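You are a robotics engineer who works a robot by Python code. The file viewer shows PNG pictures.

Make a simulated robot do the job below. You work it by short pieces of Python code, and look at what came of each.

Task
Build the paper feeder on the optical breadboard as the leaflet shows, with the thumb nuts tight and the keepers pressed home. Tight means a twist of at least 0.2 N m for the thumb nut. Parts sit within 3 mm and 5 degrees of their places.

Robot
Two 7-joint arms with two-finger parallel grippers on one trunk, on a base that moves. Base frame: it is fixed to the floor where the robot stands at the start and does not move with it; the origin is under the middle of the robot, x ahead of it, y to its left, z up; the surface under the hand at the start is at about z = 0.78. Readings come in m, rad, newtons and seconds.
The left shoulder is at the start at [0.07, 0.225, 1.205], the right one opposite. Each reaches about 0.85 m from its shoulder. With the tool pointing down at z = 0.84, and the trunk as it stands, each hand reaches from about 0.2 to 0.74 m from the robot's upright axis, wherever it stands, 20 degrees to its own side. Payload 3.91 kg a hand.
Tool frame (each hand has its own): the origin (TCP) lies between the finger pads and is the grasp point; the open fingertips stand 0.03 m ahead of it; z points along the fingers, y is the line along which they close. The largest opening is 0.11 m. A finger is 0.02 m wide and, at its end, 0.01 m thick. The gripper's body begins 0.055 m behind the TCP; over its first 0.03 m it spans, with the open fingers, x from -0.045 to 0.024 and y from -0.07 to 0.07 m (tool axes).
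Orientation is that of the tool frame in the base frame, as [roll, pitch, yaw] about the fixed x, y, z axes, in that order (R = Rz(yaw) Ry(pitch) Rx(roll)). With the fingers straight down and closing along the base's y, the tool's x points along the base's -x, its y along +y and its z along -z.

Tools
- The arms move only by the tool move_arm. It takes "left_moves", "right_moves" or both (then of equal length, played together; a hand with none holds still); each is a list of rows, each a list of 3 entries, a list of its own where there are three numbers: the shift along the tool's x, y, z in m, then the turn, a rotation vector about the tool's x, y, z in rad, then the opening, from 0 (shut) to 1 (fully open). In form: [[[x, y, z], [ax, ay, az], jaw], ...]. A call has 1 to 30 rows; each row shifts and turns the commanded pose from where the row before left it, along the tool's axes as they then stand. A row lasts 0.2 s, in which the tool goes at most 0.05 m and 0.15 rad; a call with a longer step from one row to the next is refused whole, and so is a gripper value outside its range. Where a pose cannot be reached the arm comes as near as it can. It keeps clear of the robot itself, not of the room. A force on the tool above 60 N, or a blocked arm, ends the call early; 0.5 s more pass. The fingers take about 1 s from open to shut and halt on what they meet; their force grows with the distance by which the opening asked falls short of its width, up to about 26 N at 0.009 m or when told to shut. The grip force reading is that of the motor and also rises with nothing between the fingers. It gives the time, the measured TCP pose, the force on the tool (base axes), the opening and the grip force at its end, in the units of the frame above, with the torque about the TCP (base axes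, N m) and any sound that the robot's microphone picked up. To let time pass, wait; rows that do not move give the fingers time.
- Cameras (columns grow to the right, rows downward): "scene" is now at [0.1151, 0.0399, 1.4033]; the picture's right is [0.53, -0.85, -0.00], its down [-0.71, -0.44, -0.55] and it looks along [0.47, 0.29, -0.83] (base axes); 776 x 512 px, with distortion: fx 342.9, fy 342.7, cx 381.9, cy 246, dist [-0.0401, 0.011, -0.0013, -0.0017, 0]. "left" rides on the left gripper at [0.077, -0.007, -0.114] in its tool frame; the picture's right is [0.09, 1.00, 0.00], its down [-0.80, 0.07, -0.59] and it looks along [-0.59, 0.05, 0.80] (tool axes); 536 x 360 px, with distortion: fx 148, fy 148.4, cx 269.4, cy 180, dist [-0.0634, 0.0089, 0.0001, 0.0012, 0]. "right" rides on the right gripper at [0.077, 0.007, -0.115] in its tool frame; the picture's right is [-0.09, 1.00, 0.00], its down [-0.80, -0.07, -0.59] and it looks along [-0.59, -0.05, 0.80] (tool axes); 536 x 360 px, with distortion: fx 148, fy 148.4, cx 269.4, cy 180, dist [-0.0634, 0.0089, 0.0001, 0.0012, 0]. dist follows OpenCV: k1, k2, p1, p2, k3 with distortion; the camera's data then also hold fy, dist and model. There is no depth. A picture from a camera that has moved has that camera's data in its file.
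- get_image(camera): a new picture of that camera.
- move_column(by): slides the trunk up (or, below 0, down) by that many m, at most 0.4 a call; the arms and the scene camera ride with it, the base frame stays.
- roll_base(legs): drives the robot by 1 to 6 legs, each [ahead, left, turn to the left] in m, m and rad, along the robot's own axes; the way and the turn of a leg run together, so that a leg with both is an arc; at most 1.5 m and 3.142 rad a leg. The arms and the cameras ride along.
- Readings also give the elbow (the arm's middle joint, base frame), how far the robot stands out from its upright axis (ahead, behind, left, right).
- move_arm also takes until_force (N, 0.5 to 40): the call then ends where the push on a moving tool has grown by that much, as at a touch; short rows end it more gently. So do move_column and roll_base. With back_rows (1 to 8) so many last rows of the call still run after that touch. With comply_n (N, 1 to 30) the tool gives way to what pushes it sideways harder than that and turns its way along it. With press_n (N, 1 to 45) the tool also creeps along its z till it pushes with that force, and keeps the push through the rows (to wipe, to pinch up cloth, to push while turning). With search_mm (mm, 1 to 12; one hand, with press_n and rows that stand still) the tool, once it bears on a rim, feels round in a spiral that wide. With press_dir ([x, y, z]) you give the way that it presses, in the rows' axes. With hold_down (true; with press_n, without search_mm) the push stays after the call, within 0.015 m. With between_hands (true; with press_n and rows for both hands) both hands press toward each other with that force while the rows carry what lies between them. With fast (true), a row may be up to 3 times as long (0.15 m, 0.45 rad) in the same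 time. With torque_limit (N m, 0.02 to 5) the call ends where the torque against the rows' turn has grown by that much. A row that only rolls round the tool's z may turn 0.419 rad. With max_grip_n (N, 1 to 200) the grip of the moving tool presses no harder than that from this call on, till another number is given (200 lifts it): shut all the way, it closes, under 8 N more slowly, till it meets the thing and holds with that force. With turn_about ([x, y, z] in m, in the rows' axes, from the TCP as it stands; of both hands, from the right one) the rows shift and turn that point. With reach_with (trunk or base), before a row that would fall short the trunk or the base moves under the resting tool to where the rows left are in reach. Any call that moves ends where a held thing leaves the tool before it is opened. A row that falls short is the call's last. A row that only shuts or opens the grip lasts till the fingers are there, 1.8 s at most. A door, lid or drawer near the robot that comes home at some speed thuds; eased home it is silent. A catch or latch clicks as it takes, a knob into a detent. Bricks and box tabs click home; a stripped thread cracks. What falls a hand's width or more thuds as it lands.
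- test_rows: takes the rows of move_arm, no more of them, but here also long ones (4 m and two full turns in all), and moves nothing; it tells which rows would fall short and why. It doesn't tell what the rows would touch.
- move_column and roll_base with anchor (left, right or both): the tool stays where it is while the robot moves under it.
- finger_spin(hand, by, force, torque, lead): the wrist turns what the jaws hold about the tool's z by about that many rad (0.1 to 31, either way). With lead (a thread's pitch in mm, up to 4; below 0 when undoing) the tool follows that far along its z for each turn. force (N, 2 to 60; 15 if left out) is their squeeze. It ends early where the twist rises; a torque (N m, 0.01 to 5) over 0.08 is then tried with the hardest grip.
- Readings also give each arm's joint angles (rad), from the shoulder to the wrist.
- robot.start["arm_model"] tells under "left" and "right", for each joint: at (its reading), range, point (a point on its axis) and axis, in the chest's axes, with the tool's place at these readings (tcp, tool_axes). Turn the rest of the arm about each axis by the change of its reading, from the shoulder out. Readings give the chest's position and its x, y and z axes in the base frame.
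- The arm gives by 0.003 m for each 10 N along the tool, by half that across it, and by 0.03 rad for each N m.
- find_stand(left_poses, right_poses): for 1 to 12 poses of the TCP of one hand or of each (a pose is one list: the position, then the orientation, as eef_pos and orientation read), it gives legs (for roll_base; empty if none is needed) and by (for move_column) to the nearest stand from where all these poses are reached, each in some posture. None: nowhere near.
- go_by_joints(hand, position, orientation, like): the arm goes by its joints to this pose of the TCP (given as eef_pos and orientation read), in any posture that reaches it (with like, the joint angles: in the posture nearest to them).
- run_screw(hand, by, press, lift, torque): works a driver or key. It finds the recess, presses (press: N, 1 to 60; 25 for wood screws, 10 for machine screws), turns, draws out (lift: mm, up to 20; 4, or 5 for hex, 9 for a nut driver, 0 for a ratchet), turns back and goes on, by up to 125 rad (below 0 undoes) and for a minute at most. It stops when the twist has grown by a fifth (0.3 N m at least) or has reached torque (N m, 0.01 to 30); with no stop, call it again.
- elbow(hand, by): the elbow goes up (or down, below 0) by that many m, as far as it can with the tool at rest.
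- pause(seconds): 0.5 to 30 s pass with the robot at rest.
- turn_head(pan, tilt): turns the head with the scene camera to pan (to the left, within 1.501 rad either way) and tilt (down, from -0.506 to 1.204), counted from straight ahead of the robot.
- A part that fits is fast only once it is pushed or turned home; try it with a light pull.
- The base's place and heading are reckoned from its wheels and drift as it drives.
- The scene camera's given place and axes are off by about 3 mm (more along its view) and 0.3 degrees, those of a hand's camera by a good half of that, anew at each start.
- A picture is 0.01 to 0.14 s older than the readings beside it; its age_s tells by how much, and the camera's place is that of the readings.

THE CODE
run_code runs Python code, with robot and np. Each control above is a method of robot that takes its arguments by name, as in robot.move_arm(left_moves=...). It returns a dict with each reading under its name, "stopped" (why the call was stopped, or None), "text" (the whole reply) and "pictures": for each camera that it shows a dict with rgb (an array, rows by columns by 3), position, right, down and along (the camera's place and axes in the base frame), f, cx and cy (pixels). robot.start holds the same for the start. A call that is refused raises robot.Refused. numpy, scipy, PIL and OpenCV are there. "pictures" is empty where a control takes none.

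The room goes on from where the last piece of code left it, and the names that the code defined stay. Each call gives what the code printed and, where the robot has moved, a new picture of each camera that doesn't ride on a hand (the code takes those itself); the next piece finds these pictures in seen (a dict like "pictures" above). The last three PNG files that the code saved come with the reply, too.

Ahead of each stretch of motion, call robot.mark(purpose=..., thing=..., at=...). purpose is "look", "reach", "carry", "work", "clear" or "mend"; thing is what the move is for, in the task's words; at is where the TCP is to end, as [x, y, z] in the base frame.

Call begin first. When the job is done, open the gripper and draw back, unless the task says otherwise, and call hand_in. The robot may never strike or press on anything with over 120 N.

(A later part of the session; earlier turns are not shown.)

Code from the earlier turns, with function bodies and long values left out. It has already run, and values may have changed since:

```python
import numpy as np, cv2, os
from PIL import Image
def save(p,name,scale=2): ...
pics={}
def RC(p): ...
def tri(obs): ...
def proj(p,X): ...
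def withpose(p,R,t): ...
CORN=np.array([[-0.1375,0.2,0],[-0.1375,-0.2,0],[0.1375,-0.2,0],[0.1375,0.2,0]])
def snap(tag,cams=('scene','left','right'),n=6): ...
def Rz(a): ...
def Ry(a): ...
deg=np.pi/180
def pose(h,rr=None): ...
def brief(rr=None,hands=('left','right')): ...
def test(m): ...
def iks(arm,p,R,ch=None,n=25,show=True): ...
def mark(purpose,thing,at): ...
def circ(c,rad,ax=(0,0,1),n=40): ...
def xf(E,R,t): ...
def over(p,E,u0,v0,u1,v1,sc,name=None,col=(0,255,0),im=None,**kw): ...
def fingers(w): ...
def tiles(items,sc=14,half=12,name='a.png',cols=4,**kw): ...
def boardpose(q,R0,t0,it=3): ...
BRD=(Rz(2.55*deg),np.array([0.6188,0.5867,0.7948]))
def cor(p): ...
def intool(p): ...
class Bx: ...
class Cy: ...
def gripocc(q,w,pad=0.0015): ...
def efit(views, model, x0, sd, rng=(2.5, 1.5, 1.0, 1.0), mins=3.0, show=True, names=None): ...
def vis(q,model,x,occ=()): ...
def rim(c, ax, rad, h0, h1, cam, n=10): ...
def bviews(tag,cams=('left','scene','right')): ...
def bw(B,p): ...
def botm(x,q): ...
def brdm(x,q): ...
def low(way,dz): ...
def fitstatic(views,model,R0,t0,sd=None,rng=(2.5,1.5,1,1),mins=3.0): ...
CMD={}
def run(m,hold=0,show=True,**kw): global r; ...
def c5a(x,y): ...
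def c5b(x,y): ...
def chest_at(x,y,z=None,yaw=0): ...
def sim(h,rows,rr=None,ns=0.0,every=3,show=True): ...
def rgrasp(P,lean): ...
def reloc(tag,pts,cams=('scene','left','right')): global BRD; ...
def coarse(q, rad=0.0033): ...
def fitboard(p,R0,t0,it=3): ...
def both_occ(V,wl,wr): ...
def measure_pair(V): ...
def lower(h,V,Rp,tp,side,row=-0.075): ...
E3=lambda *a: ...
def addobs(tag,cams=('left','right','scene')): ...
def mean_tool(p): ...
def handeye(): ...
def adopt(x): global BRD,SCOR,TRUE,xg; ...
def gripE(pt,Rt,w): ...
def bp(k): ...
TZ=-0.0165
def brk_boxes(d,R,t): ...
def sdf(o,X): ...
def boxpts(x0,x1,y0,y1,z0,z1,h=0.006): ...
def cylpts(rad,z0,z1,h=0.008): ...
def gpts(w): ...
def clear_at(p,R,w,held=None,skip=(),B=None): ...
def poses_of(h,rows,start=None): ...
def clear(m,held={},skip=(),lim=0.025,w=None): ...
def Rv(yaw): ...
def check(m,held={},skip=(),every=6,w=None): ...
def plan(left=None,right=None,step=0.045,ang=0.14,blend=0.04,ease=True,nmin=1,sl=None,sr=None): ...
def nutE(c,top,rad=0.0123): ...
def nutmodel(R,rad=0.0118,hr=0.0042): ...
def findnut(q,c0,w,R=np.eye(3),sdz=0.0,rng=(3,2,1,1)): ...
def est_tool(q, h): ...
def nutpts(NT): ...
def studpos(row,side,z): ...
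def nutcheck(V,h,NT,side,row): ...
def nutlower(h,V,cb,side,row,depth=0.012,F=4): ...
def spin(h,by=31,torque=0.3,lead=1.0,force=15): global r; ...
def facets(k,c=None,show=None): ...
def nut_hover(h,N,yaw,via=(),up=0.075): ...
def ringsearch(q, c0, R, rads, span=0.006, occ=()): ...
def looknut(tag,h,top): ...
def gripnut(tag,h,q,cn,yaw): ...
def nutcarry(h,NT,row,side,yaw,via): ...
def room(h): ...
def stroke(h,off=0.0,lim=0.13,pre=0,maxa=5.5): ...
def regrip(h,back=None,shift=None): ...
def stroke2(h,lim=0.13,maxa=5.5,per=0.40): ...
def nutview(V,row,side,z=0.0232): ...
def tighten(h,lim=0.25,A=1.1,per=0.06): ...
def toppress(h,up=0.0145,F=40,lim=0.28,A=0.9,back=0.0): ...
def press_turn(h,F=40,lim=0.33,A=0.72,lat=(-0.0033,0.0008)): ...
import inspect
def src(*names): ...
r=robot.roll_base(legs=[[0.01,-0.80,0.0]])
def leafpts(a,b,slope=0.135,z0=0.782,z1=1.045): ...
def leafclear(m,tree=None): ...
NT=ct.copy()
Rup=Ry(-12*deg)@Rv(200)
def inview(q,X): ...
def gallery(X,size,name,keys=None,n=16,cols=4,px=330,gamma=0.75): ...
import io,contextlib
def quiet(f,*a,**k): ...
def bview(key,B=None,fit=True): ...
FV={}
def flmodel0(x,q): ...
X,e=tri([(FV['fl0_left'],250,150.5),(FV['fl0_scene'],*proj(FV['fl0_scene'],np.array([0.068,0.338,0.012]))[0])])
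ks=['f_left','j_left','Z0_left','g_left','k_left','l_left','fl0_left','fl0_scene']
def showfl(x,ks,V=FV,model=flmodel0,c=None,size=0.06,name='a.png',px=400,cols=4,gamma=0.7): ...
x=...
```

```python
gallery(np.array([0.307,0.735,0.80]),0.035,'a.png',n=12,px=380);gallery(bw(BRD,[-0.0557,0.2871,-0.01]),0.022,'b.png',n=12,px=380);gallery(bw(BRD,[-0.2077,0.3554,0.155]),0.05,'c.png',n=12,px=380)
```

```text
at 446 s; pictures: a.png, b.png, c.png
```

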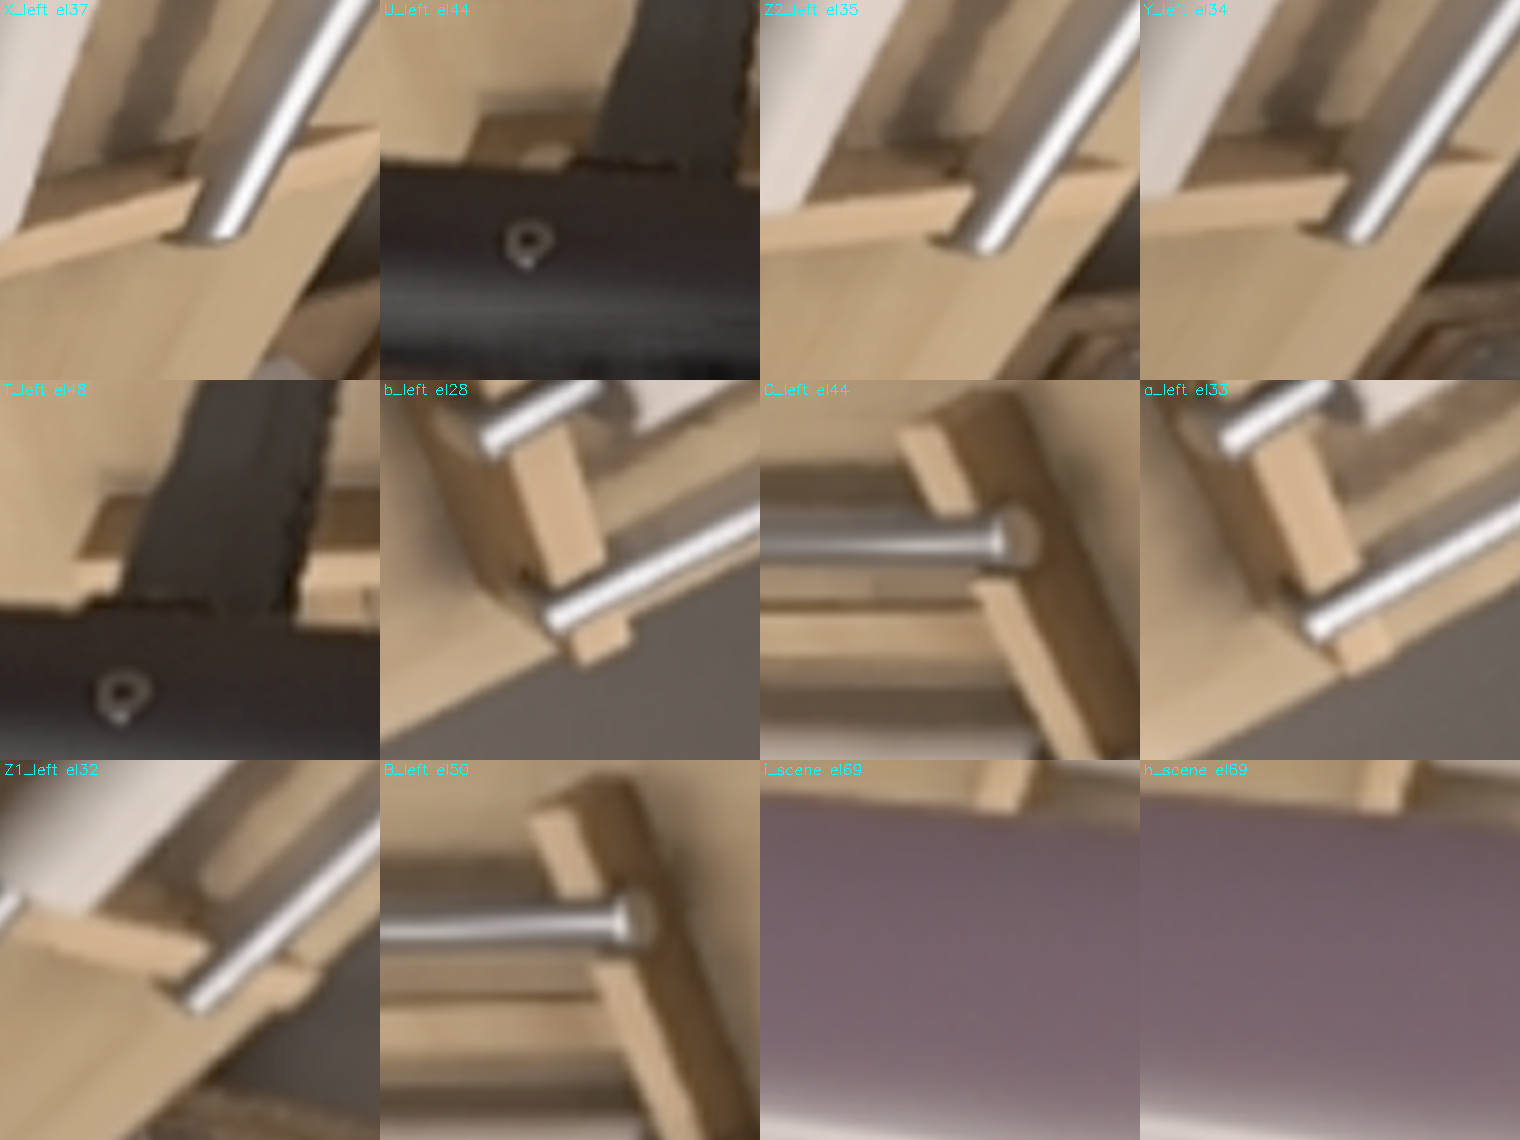

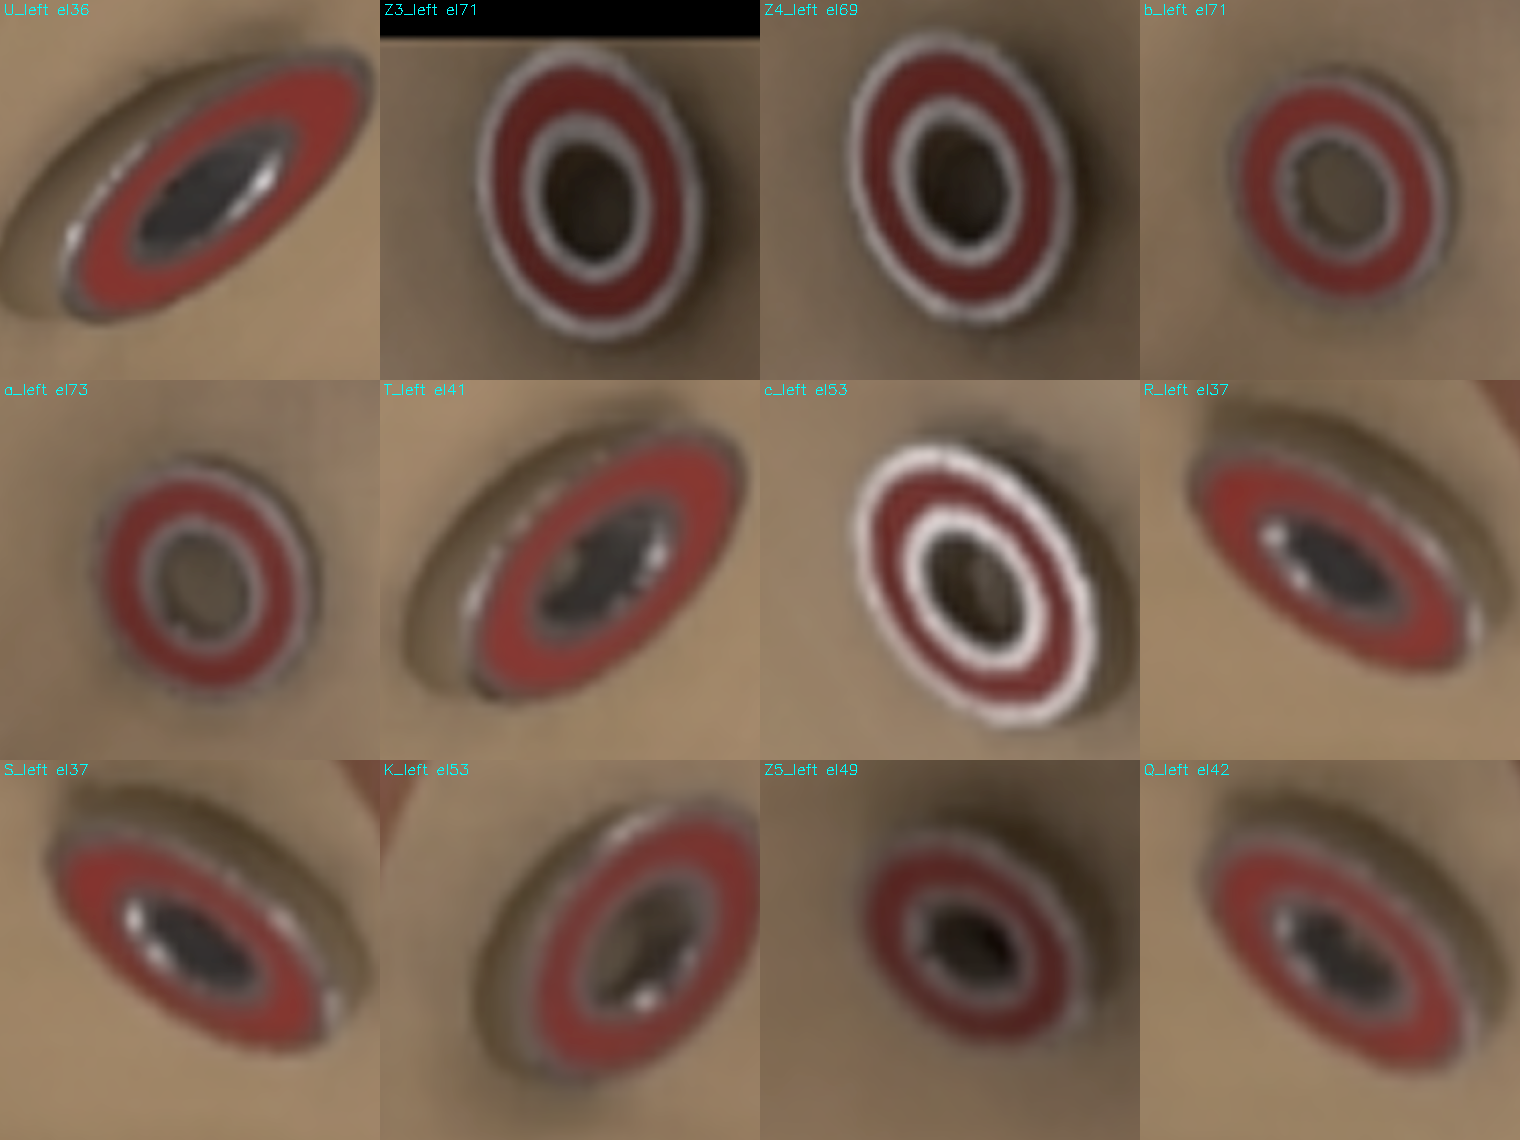

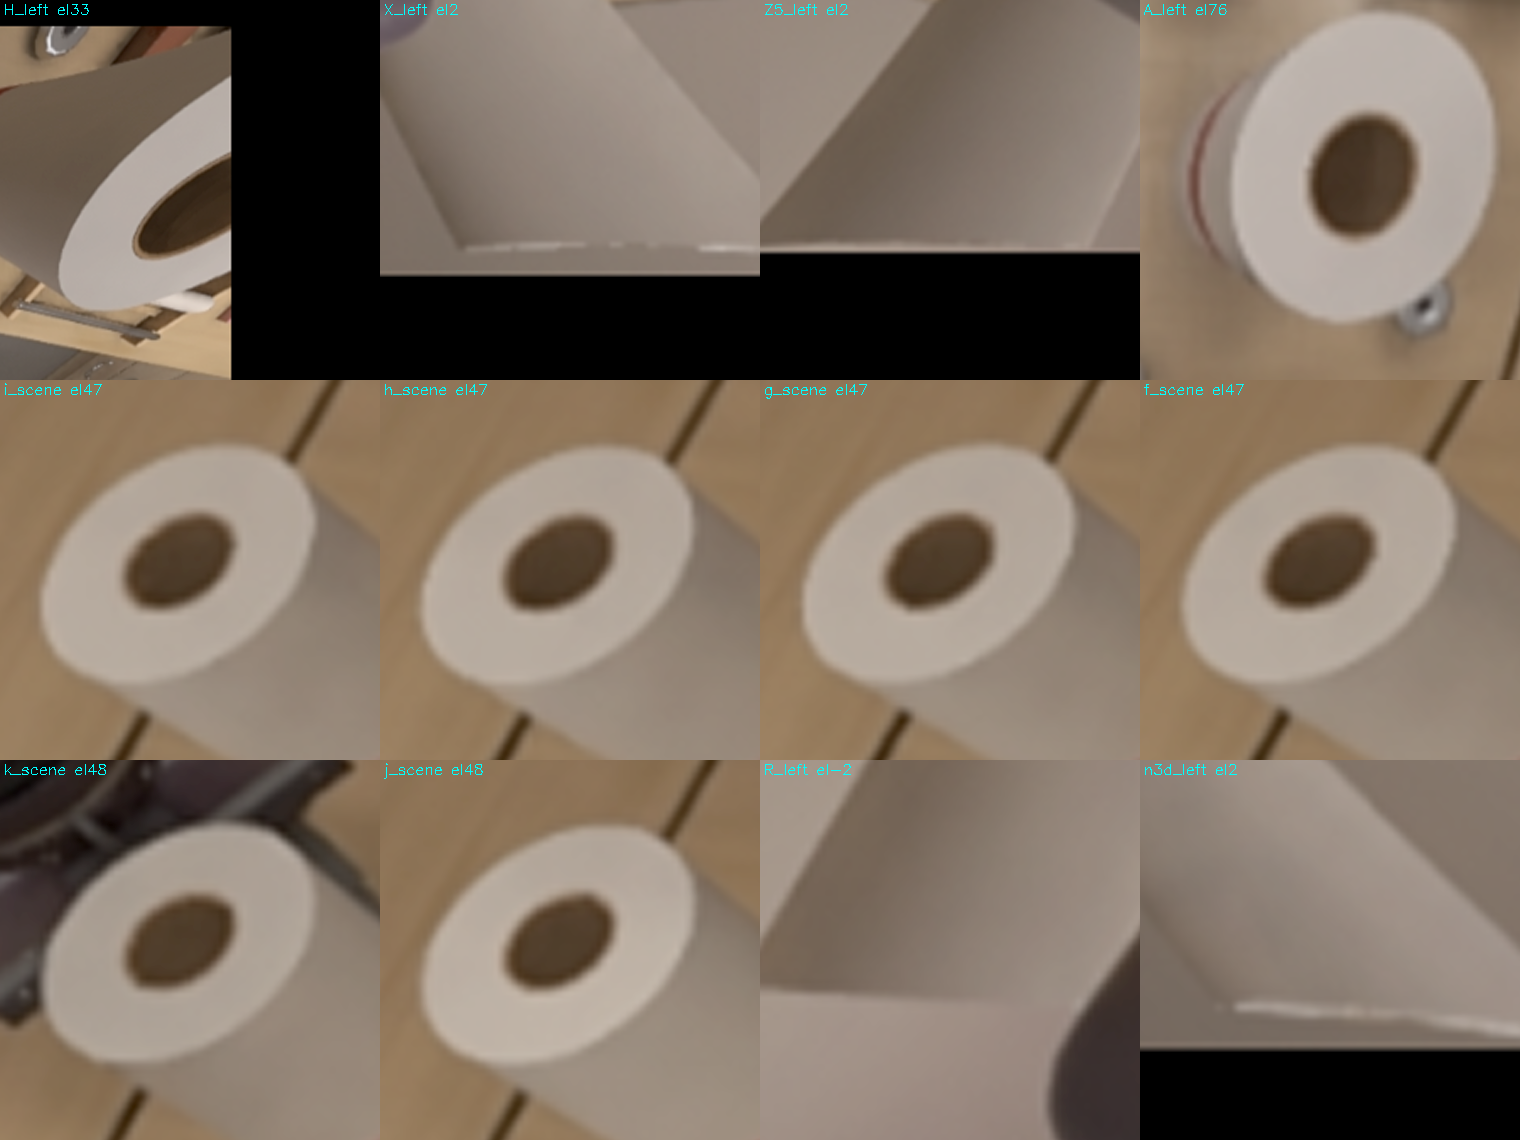

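```python
def Rside(yaw,pitch=0,roll=0):
    # tool z horizontal toward 'yaw', pitched down by 'pitch'; roll 0: camera (tool x) up
    R0=np.array([[0,0,1.],[0,-1,0],[1,0,0]]).T  # columns x,y,z
    R0=np.stack([[0,0,1.],[0,-1,0],[1,0,0]],1)
    return Rz(yaw*deg)@Ry(pitch*deg)@R0@Rz(roll*deg)
print(np.linalg.det(Rside(0)))
ROLLw=bw(BRD,[-0.2077,0.3554,0.0]);F1w=bw(BRD,[0.0728,0.336,0.0]);print(ROLLw,F1w)
def best(h,p,R,ch,n=8,q0=None):
    o=iks(h,p,R,ch,n=n,show=False)
    return o[0] if o else None
for sy,cz in((0.47,1.284),(0.40,1.284),(0.40,1.22),(0.33,1.22)):
    ch=chest_at(0.122,sy,cz);print('stand',sy,cz)
    for nm,h,p,R in [('F1pick','left',[*F1w[:2],0.837],Rv(110)),('F1put','left',[*ROLLw[:2],1.02],Rv(110)),('nut4','right',studpos('rear',-1,0.043),Rv(200))]:
        o=best(h,p,R,ch);print('  ',nm,None if o is None else (np.round(o[0],2),round(o[1],2)))
    for yaw in (60,30,0,-30,-60,-90):
        for pitch in (0,15):
            o=best('left',[*ROLLw[:2],0.87],Rside(yaw,pitch),ch,n=6);print('   side',yaw,pitch,None if o is None else (np.round(o[0],2),round(o[1],2),np.round(o[2],2)))
```

```text
1.0
[0.3979 0.9261 0.7979] [0.6789 0.9182 0.7985]
stand 0.47 1.284
   F1pick (array([ 0.55,  0.3 ,  0.42,  0.93, -0.65, -1.55,  2.06]), np.float64(0.46))
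   F1put (array([ 0.35,  2.14, -0.76,  2.22, -0.98,  0.23, -2.39]), np.float64(0.29))
   nut4 (array([ 1.43,  0.06, -2.06,  0.94, -1.09,  0.16, -0.96]), np.float64(0.38))
   side 60 0 (array([-0.64,  0.05, -0.04,  1.73,  1.15,  0.2 , -2.7 ]), np.float64(0.3), array([0.03, 0.71, 1.03]))
   side 60 15 None
   side 30 0 None
   side 30 15 (array([-0.79,  1.07, -0.64,  1.87,  1.37, -0.3 , -2.18]), np.float64(0.09), array([0.09, 0.95, 1.16]))
   side 0 0 (array([-0.46, -0.11,  1.15,  1.51, -1.23,  0.47,  2.96]), np.float64(0.04), array([0.07, 0.68, 1.01]))
   side 0 15 (array([-0.97,  0.2 ,  0.62,  1.83, -0.39,  0.45, -2.76]), np.float64(0.18), array([-0.04,  0.76,  1.11]))
   side -30 0 (array([-0.77,  1.01, -0.38,  1.25,  1.1 ,  1.04, -1.75]), np.float64(0.37), array([0.09, 0.94, 1.15]))
   side -30 15 (array([-1.04,  0.71,  0.52,  1.57, -0.49,  0.87, -2.77]), np.float64(0.11), array([0.01, 0.9 , 1.16]))
   side -60 0 None
   side -60 15 (array([-0.53,  1.35, -0.7 ,  1.21,  0.86,  1.27, -1.89]), np.float64(0.61), array([0.16, 0.98, 1.21]))
   side -90 0 (array([ 0.29,  1.13, -1.33,  0.75,  0.25,  1.98, -2.39]), np.float64(0.02), array([0.24, 0.96, 1.15]))
   side -90 15 (array([ 0.59,  1.32, -1.79,  1.01,  0.48,  1.67, -2.28]), np.float64(0.34), array([0.24, 0.98, 1.21]))
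stand 0.4 1.284
   F1pick (array([ 1.35,  0.63, -2.32,  0.48, -0.9 ,  0.64, -2.64]), np.float64(0.25))
   F1put (array([ 2.22,  0.17,  2.  ,  2.03,  0.81,  0.36, -1.85]), np.float64(0.48))
   nut4 (array([ 1.39, -0.19, -2.11,  0.68, -1.11,  0.26, -0.94]), np.float64(0.21))
   side 60 0 (array([-0.64,  0.22,  0.02,  1.66,  1.13,  0.06, -2.56]), np.float64(0.34), array([0.03, 0.69, 1.04]))
   side 60 15 (array([-0.75,  0.3 ,  0.05,  1.87,  1.01, -0.29, -2.59]), np.float64(0.4), array([0.01, 0.71, 1.06]))
   side 30 0 (array([-0.89,  0.4 ,  0.14,  1.65,  0.76,  0.37, -2.33]), np.float64(0.26), array([-0.01,  0.74,  1.1 ]))
   side 30 15 (array([ 1.15,  0.27,  2.52,  1.81,  0.94, -1.88, -0.1 ]), np.float64(0.04), array([0.45, 0.72, 1.16]))
   side 0 0 (array([-0.88,  0.39,  0.52,  1.49, -0.1 ,  0.87, -2.57]), np.float64(0.27), array([-0.01,  0.75,  1.1 ]))
   side 0 15 None
   side -30 0 (array([-0.7 ,  0.89, -0.11,  1.02,  0.85,  1.32, -1.75]), np.float64(0.45), array([0.08, 0.86, 1.13]))
   side -30 15 (array([ 2.56,  1.84,  2.3 ,  1.11,  1.3 ,  0.76, -1.49]), np.float64(0.16), array([0.15, 0.91, 1.2 ]))
   side -60 0 (array([-0.24,  1.01, -0.46,  0.64,  0.38,  1.88, -2.08]), np.float64(0.13), array([0.17, 0.87, 1.12]))
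   side -60 15 (array([ 0.25,  1.24, -1.16,  0.69, -1.1 ,  1.71,  2.76]), np.float64(0.24), array([0.23, 0.9 , 1.18]))
   side -90 0 None
   side -90 15 (array([ 0.48,  1.16, -1.61,  0.57,  0.27,  1.95, -2.45]), np.float64(0.06), array([0.25, 0.89, 1.16]))
stand 0.4 1.22
   F1pick (array([ 0.69,  0.41,  0.53,  0.84, -0.75, -1.65,  2.02]), np.float64(0.36))
   F1put (array([ 0.38,  2.28, -0.75,  2.04, -1.03,  0.46, -2.59]), np.float64(0.29))
   nut4 (array([ 1.58, -0.12, -2.14,  0.91, -1.11,  0.34, -0.81]), np.float64(0.28))
   side 60 0 (array([-0.75,  0.23,  0.08,  1.92,  1.09, -0.03, -2.69]), np.float64(0.31), array([0.01, 0.69, 0.99]))
   side 60 15 (array([-0.84,  0.33,  0.11,  2.09,  1.03, -0.4 , -2.7 ]), np.float64(0.31), array([-0.01,  0.72,  1.02]))
   side 30 0 (array([-0.93,  0.08,  0.51,  1.93,  0.25,  0.36, -2.59]), np.float64(0.22), array([-0.04,  0.66,  1.03]))
   side 30 15 (array([ 1.44,  0.3 ,  2.54,  2.08,  0.3 , -1.84,  0.4 ]), np.float64(0.03), array([0.47, 0.72, 1.17]))
   side 0 0 None
   side 0 15 (array([ 0.48,  1.65, -2.18,  1.71,  1.43,  0.03, -1.65]), np.float64(0.04), array([0.18, 0.92, 1.22]))
   side -30 0 (array([-0.96,  1.06, -0.06,  1.22,  1.16,  1.12, -1.5 ]), np.float64(0.19), array([0.08, 0.88, 1.12]))
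   side -30 15 (array([-1.04,  0.74,  0.8 ,  1.49, -0.81,  0.92, -2.81]), np.float64(0.11), array([0.01, 0.84, 1.1 ]))
   side -60 0 (array([-0.72,  1.17, -0.02,  1.02,  0.17,  1.73, -2.22]), np.float64(0.27), array([0.13, 0.9 , 1.12]))
   side -60 15 (array([-0.78,  1.3 , -0.23,  1.04,  1.05,  1.52, -1.53]), np.float64(0.37), array([0.14, 0.91, 1.15]))
   side -90 0 None
   side -90 15 (array([ 0.93,  1.42, -2.03,  0.92,  0.18,  1.86, -2.49]), np.float64(0.15), array([0.24, 0.92, 1.18]))
stand 0.33 1.22
   F1pick (array([ 0.81,  0.54,  0.44,  0.59, -0.32, -1.53,  1.57]), np.float64(0.48))
   F1put (array([ 2.35,  0.29,  1.87,  1.82,  0.85,  0.6 , -1.86]), np.float64(0.61))
   nut4 None
   side 60 0 (array([-0.73,  0.27,  0.27,  1.82,  0.91, -0.07, -2.58]), np.float64(0.42), array([0.01, 0.64, 0.99]))
   side 60 15 (array([-0.75,  0.16,  0.45,  2.  ,  0.6 , -0.35, -2.66]), np.float64(0.34), array([0.  , 0.61, 0.99]))
   side 30 0 (array([-1.07,  1.14, -0.23,  1.62,  1.37, -0.14, -1.82]), np.float64(0.08), array([0.08, 0.82, 1.14]))
   side 30 15 (array([ 1.24,  0.29,  2.3 ,  1.87,  0.78, -1.79,  0.25]), np.float64(0.22), array([0.45, 0.66, 1.12]))
   side 0 0 (array([-0.99,  1.2 , -0.36,  1.25,  1.42,  0.37, -1.45]), np.float64(0.05), array([0.1 , 0.83, 1.14]))
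   side 0 15 (array([-1.05,  0.52,  0.83,  1.63, -0.35,  0.6 , -2.44]), np.float64(0.1), array([-0.02,  0.71,  1.08]))
   side -30 0 (array([-0.75,  0.94,  0.12,  0.94,  0.86,  1.44, -1.55]), np.float64(0.41), array([0.09, 0.8 , 1.08]))
   side -30 15 (array([-0.78,  1.31, -0.53,  0.92,  1.44,  0.89, -1.17]), np.float64(0.03), array([0.14, 0.84, 1.15]))
   side -60 0 None
   side -60 15 (array([ 0.58,  1.31, -1.64,  0.55, -0.9 ,  1.97,  2.96]), np.float64(0.03), array([0.24, 0.84, 1.14]))
   side -90 0 None
   side -90 15 None
at 446 s; pictures: none, as the robot has not moved
```

```python
pl,Rl=pose('left');CMD['left']=(pl,Rl);p0,R0=CMD['right']
m=plan(right=[(p0+[-0.005,0,0.06],Rv(100)),(np.array([0.60,-0.76,0.99]),Ry(-5*deg)@Rv(150)),(np.array([0.60,-0.68,1.10]),Rup)],left=[(pl+[-0.01,0,0.025],Rl,0.28)],step=0.04)
mark('carry','thumb nut',[0.60,-0.68,1.10])
run(m)
if not r['stopped']:
    mark('carry','thumb nut',[0.59,0.145,1.10])
    r=robot.roll_base(legs=[[-0.010,0.825,0.0]]);CMD.clear();brief();print(r['robot x, y, heading'])
    snap('n4d');save(pics['n4d_scene'],'a.png',2)
```

```text
meas-cmd left [ 0.9 -0.7 -0.4] [ 0.05  0.2  -0.06]
  meas-cmd right [ 0.2 -0.9 -1. ] [ 0.22 -0.26 -0.23]
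t 450.4 stopped None
  left [0.651  0.0833 0.9544] rpy* [  0.21  -0.11 110.39] F [-0.6, -0.2, 0.4] M [0.03, 0.02, -0.03] w 0.0305 gf 0.1 q [ 1.78  0.96 -2.15  1.34 -1.2   0.21 -2.4 ]
  right [ 0.6002 -0.6809  1.099 ] rpy* [   4.1    11.69 -159.83] F [-0.2, 0.2, -0.8] M [-0.02, 0.01, 0.03] w 0.0245 gf 26.6 q [ 2.14  1.24 -2.01  1.92 -1.43  0.07 -1.25]
  > left joints allow a turn about the tool's z of: [0.698, -5.411]
  > right joints allow a turn about the tool's z of: [4.189, -1.745]
t 455.5 stopped None
  left [0.6363 0.8876 0.954 ] rpy* [  0.15  -0.11 110.39] F [-0.3, -0.6, -0.7] M [-0.02, -0.03, 0.0] w 0.0305 gf 0.0 q [ 1.78  0.96 -2.15  1.34 -1.2   0.21 -2.4 ]
  right [0.5875 0.1246 1.0987] rpy* [   4.1    11.63 -159.72] F [-0.1, 0.1, -1.2] M [0.0, 0.01, 0.0] w 0.0245 gf 25.8 q [ 2.14  1.24 -2.01  1.92 -1.43  0.07 -1.25]
[0.1099, 0.4737, 0.002]
at 456 s; pictures: scene, a.png
```

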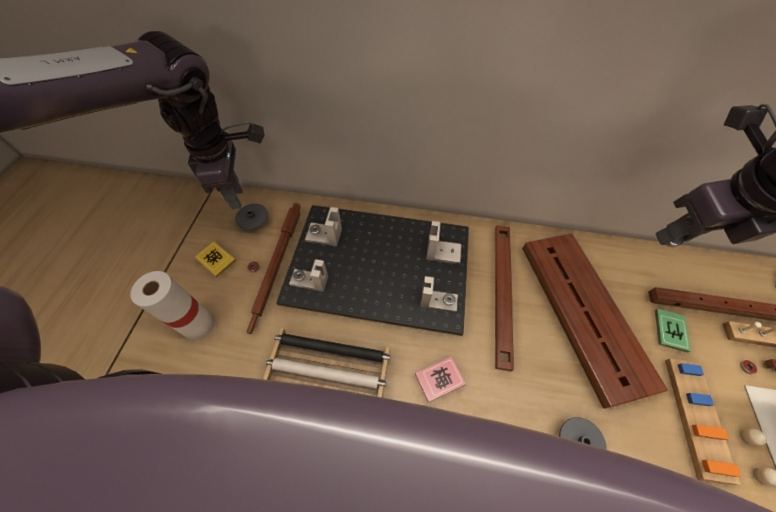

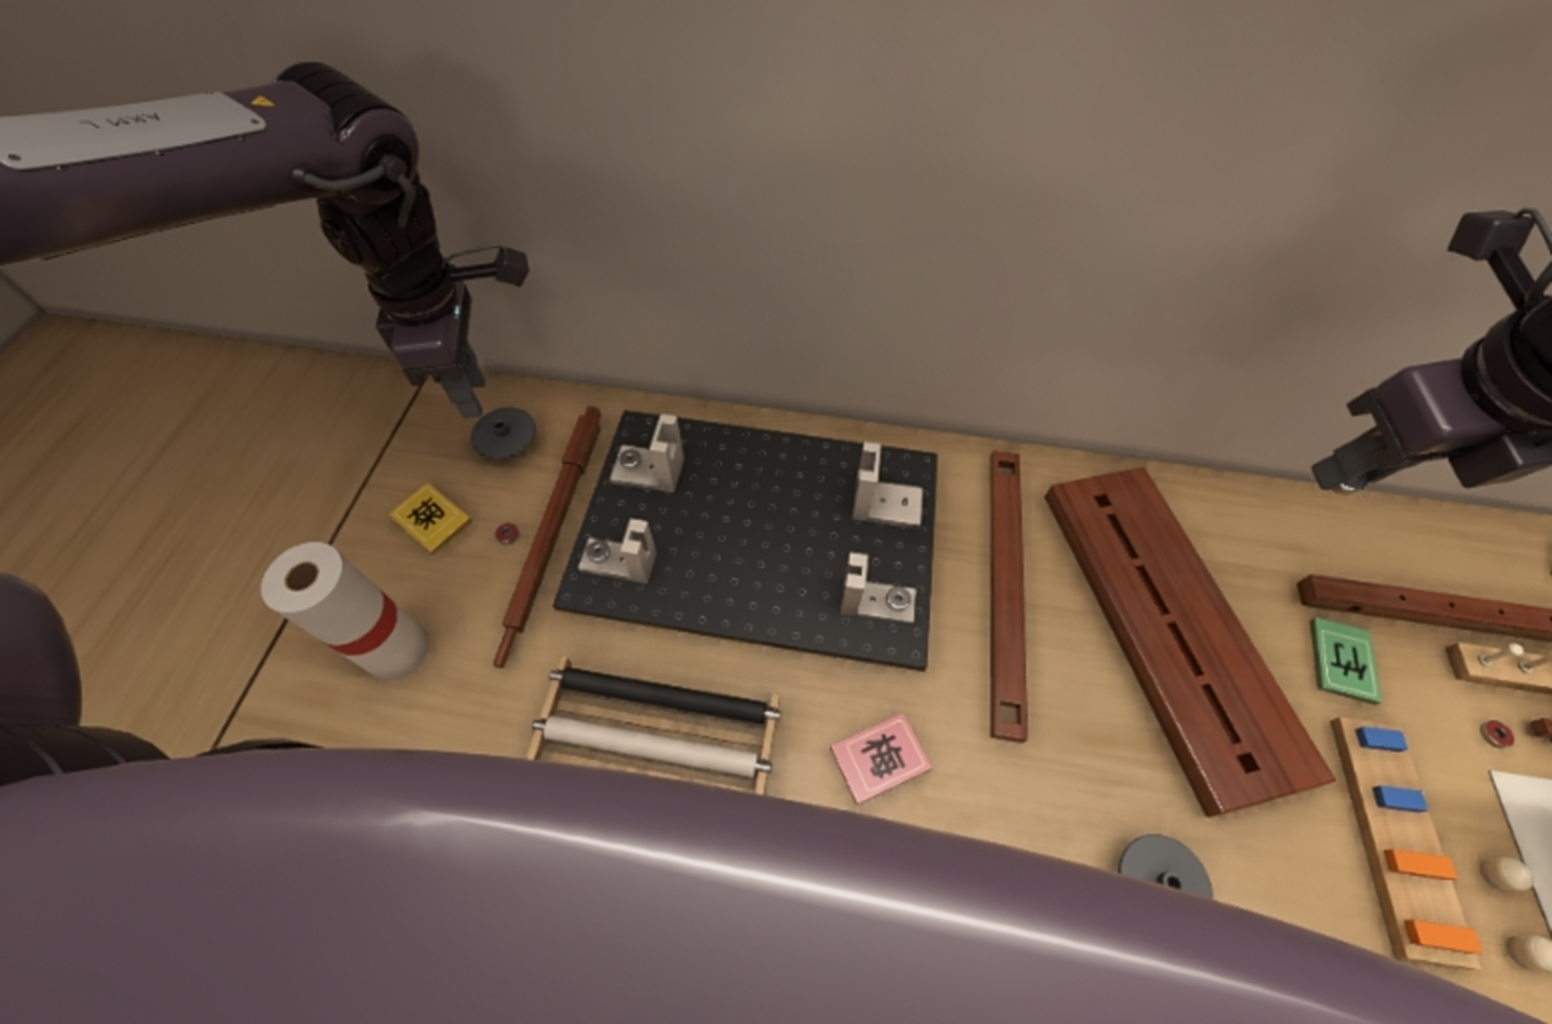

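```python
reloc('n4d',[(CORN[0],278,301.5),(CORN[1],463,332),(CORN[2],468.5,227.5)],cams=('scene','left'))
CMD['right']=pose('right');CMD['left']=pose('left')
b,=snap('n4e',('right',));ct=findnut(intool(b),NT,0.0245);print(ct*1000)
yaw=275;Rt=Rv(yaw);Ph=studpos('rear',-1,0.038)-Rt@NT
m=plan(right=[(np.array([0.64,0.33,1.00]),Ry(-4*deg)@Rv(245)),(Ph+[0,-0.005,0.07],Rt),(Ph,)],step=0.04)
check(m,held={'right':nutpts(NT)},every=3)
```

```text
holes 118 rms 0.11 board [0.6188 0.5771 0.798 ] rpy [ 0.09 -0.11  1.68]
holes 11 rms 0.07 board [0.6165 0.5773 0.7977] rpy [0.02 0.3  1.61]
BRD [0.6176 0.5772 0.7978] [0.     0.     1.6433]
pts [67] rms 0.23
  x=-1.39(0.08) y=-0.13(0.07) R=11.46(0.07) r=3.82(0.09)
[-1.3892 -0.1258 21.3   ]
13 rows: every row is in reach
 clearance right {'held-RR': (16, 12), 'fing-RR': (19, 12)}
   2 [0.605 0.208 1.06 ] [ 2.01  0.96 -2.03  1.87 -1.3   0.1  -1.35] e 0.000 elbow [0.35 0.01 1.36]
   5 [0.631 0.308 1.012] [ 1.87  0.59 -2.04  1.67 -1.2   0.15 -1.55] e 0.000 elbow [0.43 0.1  1.36]
   8 [0.656 0.38  0.958] [ 1.76  0.29 -2.1   1.38 -1.11  0.24 -1.9 ] e 0.000 elbow [0.47 0.18 1.33]
   11 [0.669 0.417 0.875] [ 1.58  0.07 -2.21  1.08 -0.99  0.29 -2.12] e 0.000 elbow [0.48 0.24 1.28]
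   12 [0.669 0.418 0.86 ] [ 1.54  0.05 -2.22  1.04 -0.98  0.29 -2.13] e 0.000 elbow [0.48 0.25 1.27]
at 456 s; pictures: scene
```

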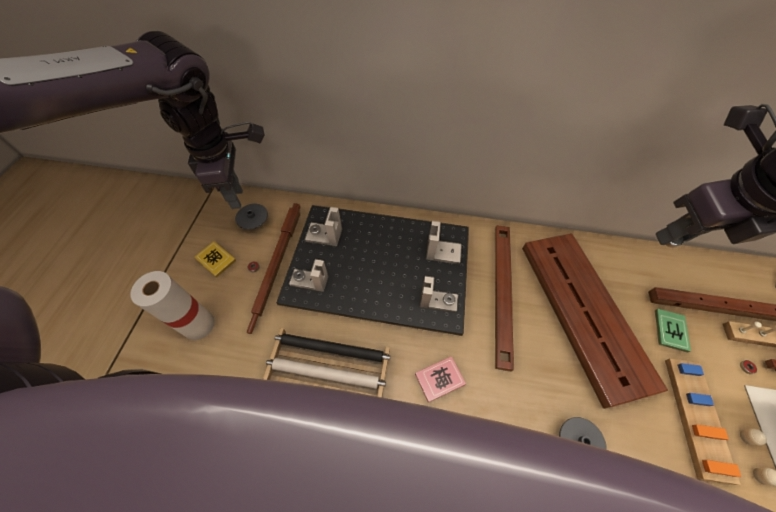

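```python
yaw=295;Rt=Rv(yaw);NT=np.array([-0.002,0,0.0213]);Ph=studpos('rear',-1,0.038)-Rt@NT
m=plan(right=[(np.array([0.64,0.33,1.00]),Ry(-4*deg)@Rv(255)),(Ph+[0,-0.005,0.07],Rv(288)),(Ph,Rt)],step=0.04)
test(m)
mark('carry','thumb nut',Ph)
run(m,hold=1)
snap('n4f');V=bviews('n4f',('right','scene','left'))
ct,cb=nutcheck(V,'right',NT,-1,'rear')
tiles([(intool(pics[k]),270,162,circ(NT,0.0117)+circ(NT,0.0042)) for k in('n4c_right','n4e_right','n4f_right')],sc=12,half=20,cols=3,name='b.png',gamma=0.7)
```

```text
14 rows: every row is in reach
  meas-cmd right [-0.5  0.1 -0.5] [0.5  0.   0.23]
t 459.4 stopped None
  right [0.6709 0.4181 0.8566] rpy* [  0.21   0.46 -65.47] F [0.7, 3.6, -0.4] M [0.11, -0.07, -0.01] w 0.0245 gf 26.3 q [ 1.58  0.05 -2.28  1.08 -0.91  0.32 -2.43]
  > right joints allow a turn about the tool's z of: [6.109, -0.698]
holes 28 rms 0.07 board [0.6183 0.5766 0.7976] rpy [-0.31 -0.23  1.73]
holes 116 rms 0.11 board [0.6188 0.5772 0.7978] rpy [ 0.14 -0.14  1.69]
holes 10 rms 0.06 board [0.6153 0.5764 0.7979] rpy [0.09 0.17 1.56]
pts [61] rms 0.27
  x=-1.67(0.10) y=0.16(0.10) R=11.93(0.08) r=3.46(0.12)
nut in tool [-1.6653  0.1566 21.3   ] in board [  48.9927 -160.9089   36.593 ] off [-1.0073  1.5911] tool tilt [-0.13  0.71]
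at 459 s; pictures: scene, a.png, b.png
```

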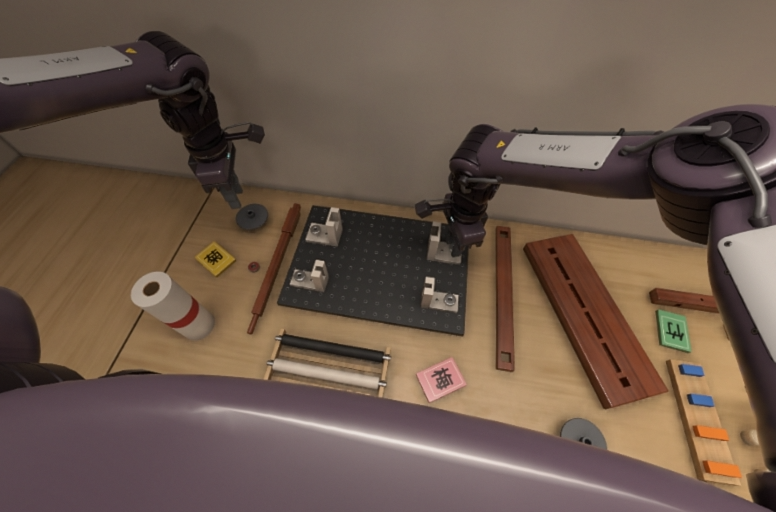

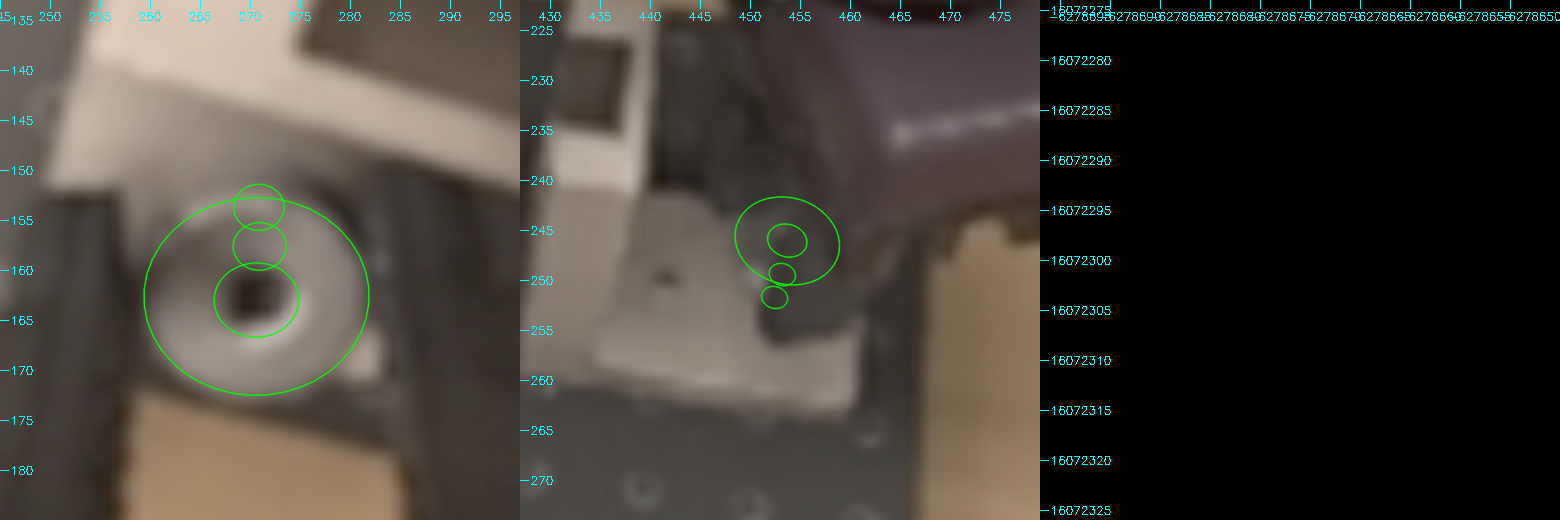

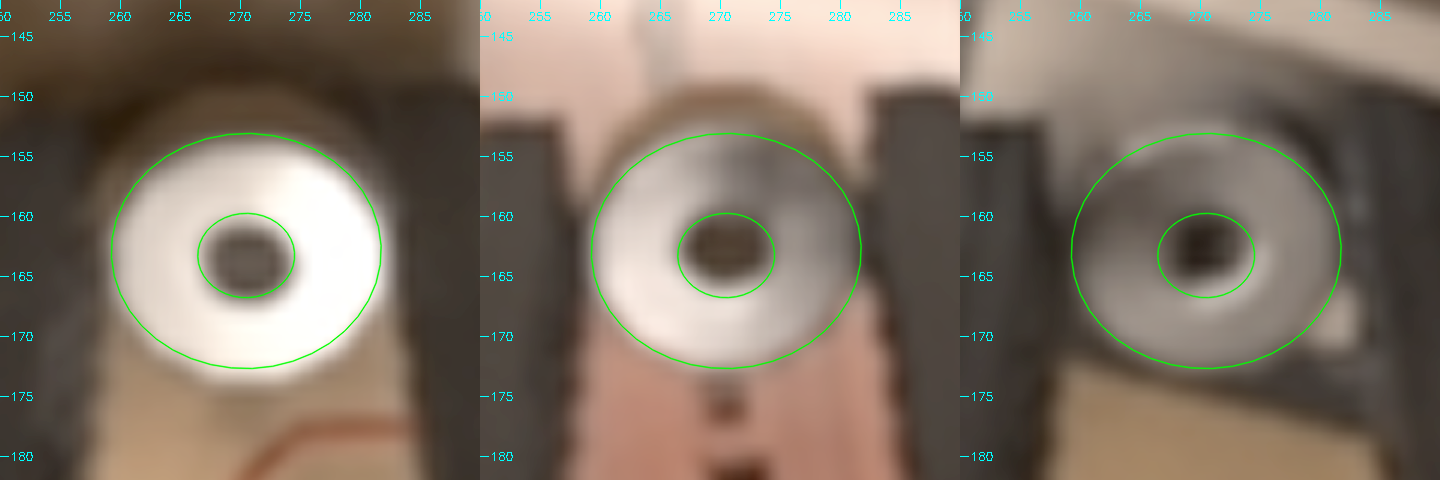

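```python
def nutm2(x,q):
    c=x[:3];ax=Ry(x[3])@np.array([0,0,1.]);Rm=Ry(x[3])
    E=circ(c,0.0116,ax,n=49)+circ(c,0.004,ax,n=25)+circ(c+ax*0.0113,0.0124,ax,n=49)
    return E,[Cy(0.0122,0.0005,0.012,Rm,c)]
T=[]
for k in('n4c_right','n4e_right'):
    qq=intool(pics[k]);x=efit([(qq,gripocc(qq,0.0245,0.0005))],nutm2,[-0.002,0,0.022,0.0],[.003,.002,.003,.1],names='x y z tilt'.split(),rng=(2,1.5,1,1));T.append((qq,270,160,vis(qq,nutm2,x)))
tiles(T,sc=18,half=18,cols=2,gamma=0.6)
print(r['text'])
```

```text
pts [93] rms 0.19
  x=-3.49(0.36) y=0.10(0.07) z=22.18(0.64) tilt=-45.48(14.08)
pts [92] rms 0.25
  x=-4.85(0.33) y=-0.41(0.08) z=27.37(0.61) tilt=-133.14(13.68)
clock: 459.4
left_eef_pos: [0.6379, 0.8886, 0.9539]
left_orientation: [3.139, 0.002, -1.215]
left_wrist_force: [-0.1, 0.2, -0.3]
left_moment: [0.02, -0.02, 0.0]
left_grip_width: 0.0305
left_gripper_force: 0.0
left_joint angles: [1.782, 0.958, -2.149, 1.346, -1.201, 0.204, -2.395]
left_elbow: [0.363, 0.9357, 1.3163]
right_eef_pos: [0.6709, 0.4181, 0.8566]
right_orientation: [3.138, -0.008, 1.999]
right_wrist_force: [0.7, 3.6, -0.4]
right_moment: [0.11, -0.07, -0.01]
right_grip_width: 0.0245
right_gripper_force: 26.3
right_joint angles: [1.578, 0.052, -2.285, 1.08, -0.909, 0.318, -2.431]
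right_elbow: [0.483, 0.2503, 1.2757]
right joints allow a turn about the tool's z of: [6.109, -0.698]
trunk travel left (down, up): [-0.784, 0.156]
robot x, y, heading: [0.1099, 0.4738, 0.002]
stands out: [0.621, 0.265, 0.537, 0.302]
chest position: [0.1169, 0.4788, 1.2892]
chest axes: [[1.0, -0.0004, -0.0053], [0.0004, 1.0, -0.0022], [0.0053, 0.0022, 1.0]]
head pan, tilt: [0.202, 0.998]
at 459 s; pictures: a.png
```

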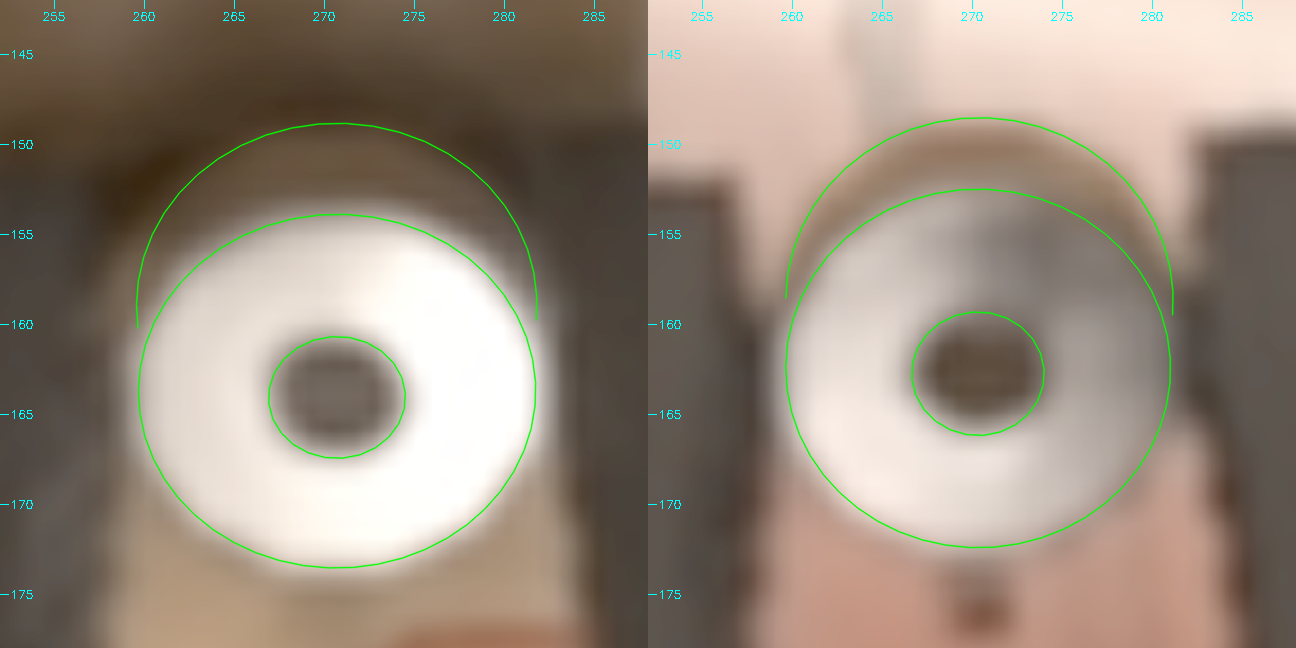

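```python
T=[]
for tag in('n4d','n4f'):
    qs=cor(pics[tag+'_scene']);qr=cor(pics[tag+'_right']);Rt_,tc=qr['Rt'],qr['tcp']
    u,v=proj(qs,tc+Rt_@[0,0,0.03])[0]
    T.append((qs,u,v))
    T.append((qs,u,v,xf(fingers(0.0245),Rt_,tc)+xf(circ([-0.003,0,0.0333],0.0125),Rt_,tc)))
tiles(T,sc=16,half=22,cols=2,gamma=0.6)
b,=snap('n4g',('right',));qq=intool(b)
tiles([(intool(pics['n4d_right']),270,160),(qq,270,160)],sc=18,half=18,cols=2,gamma=0.6,name='b.png')
```

```text
at 459 s; pictures: a.png, b.png
```

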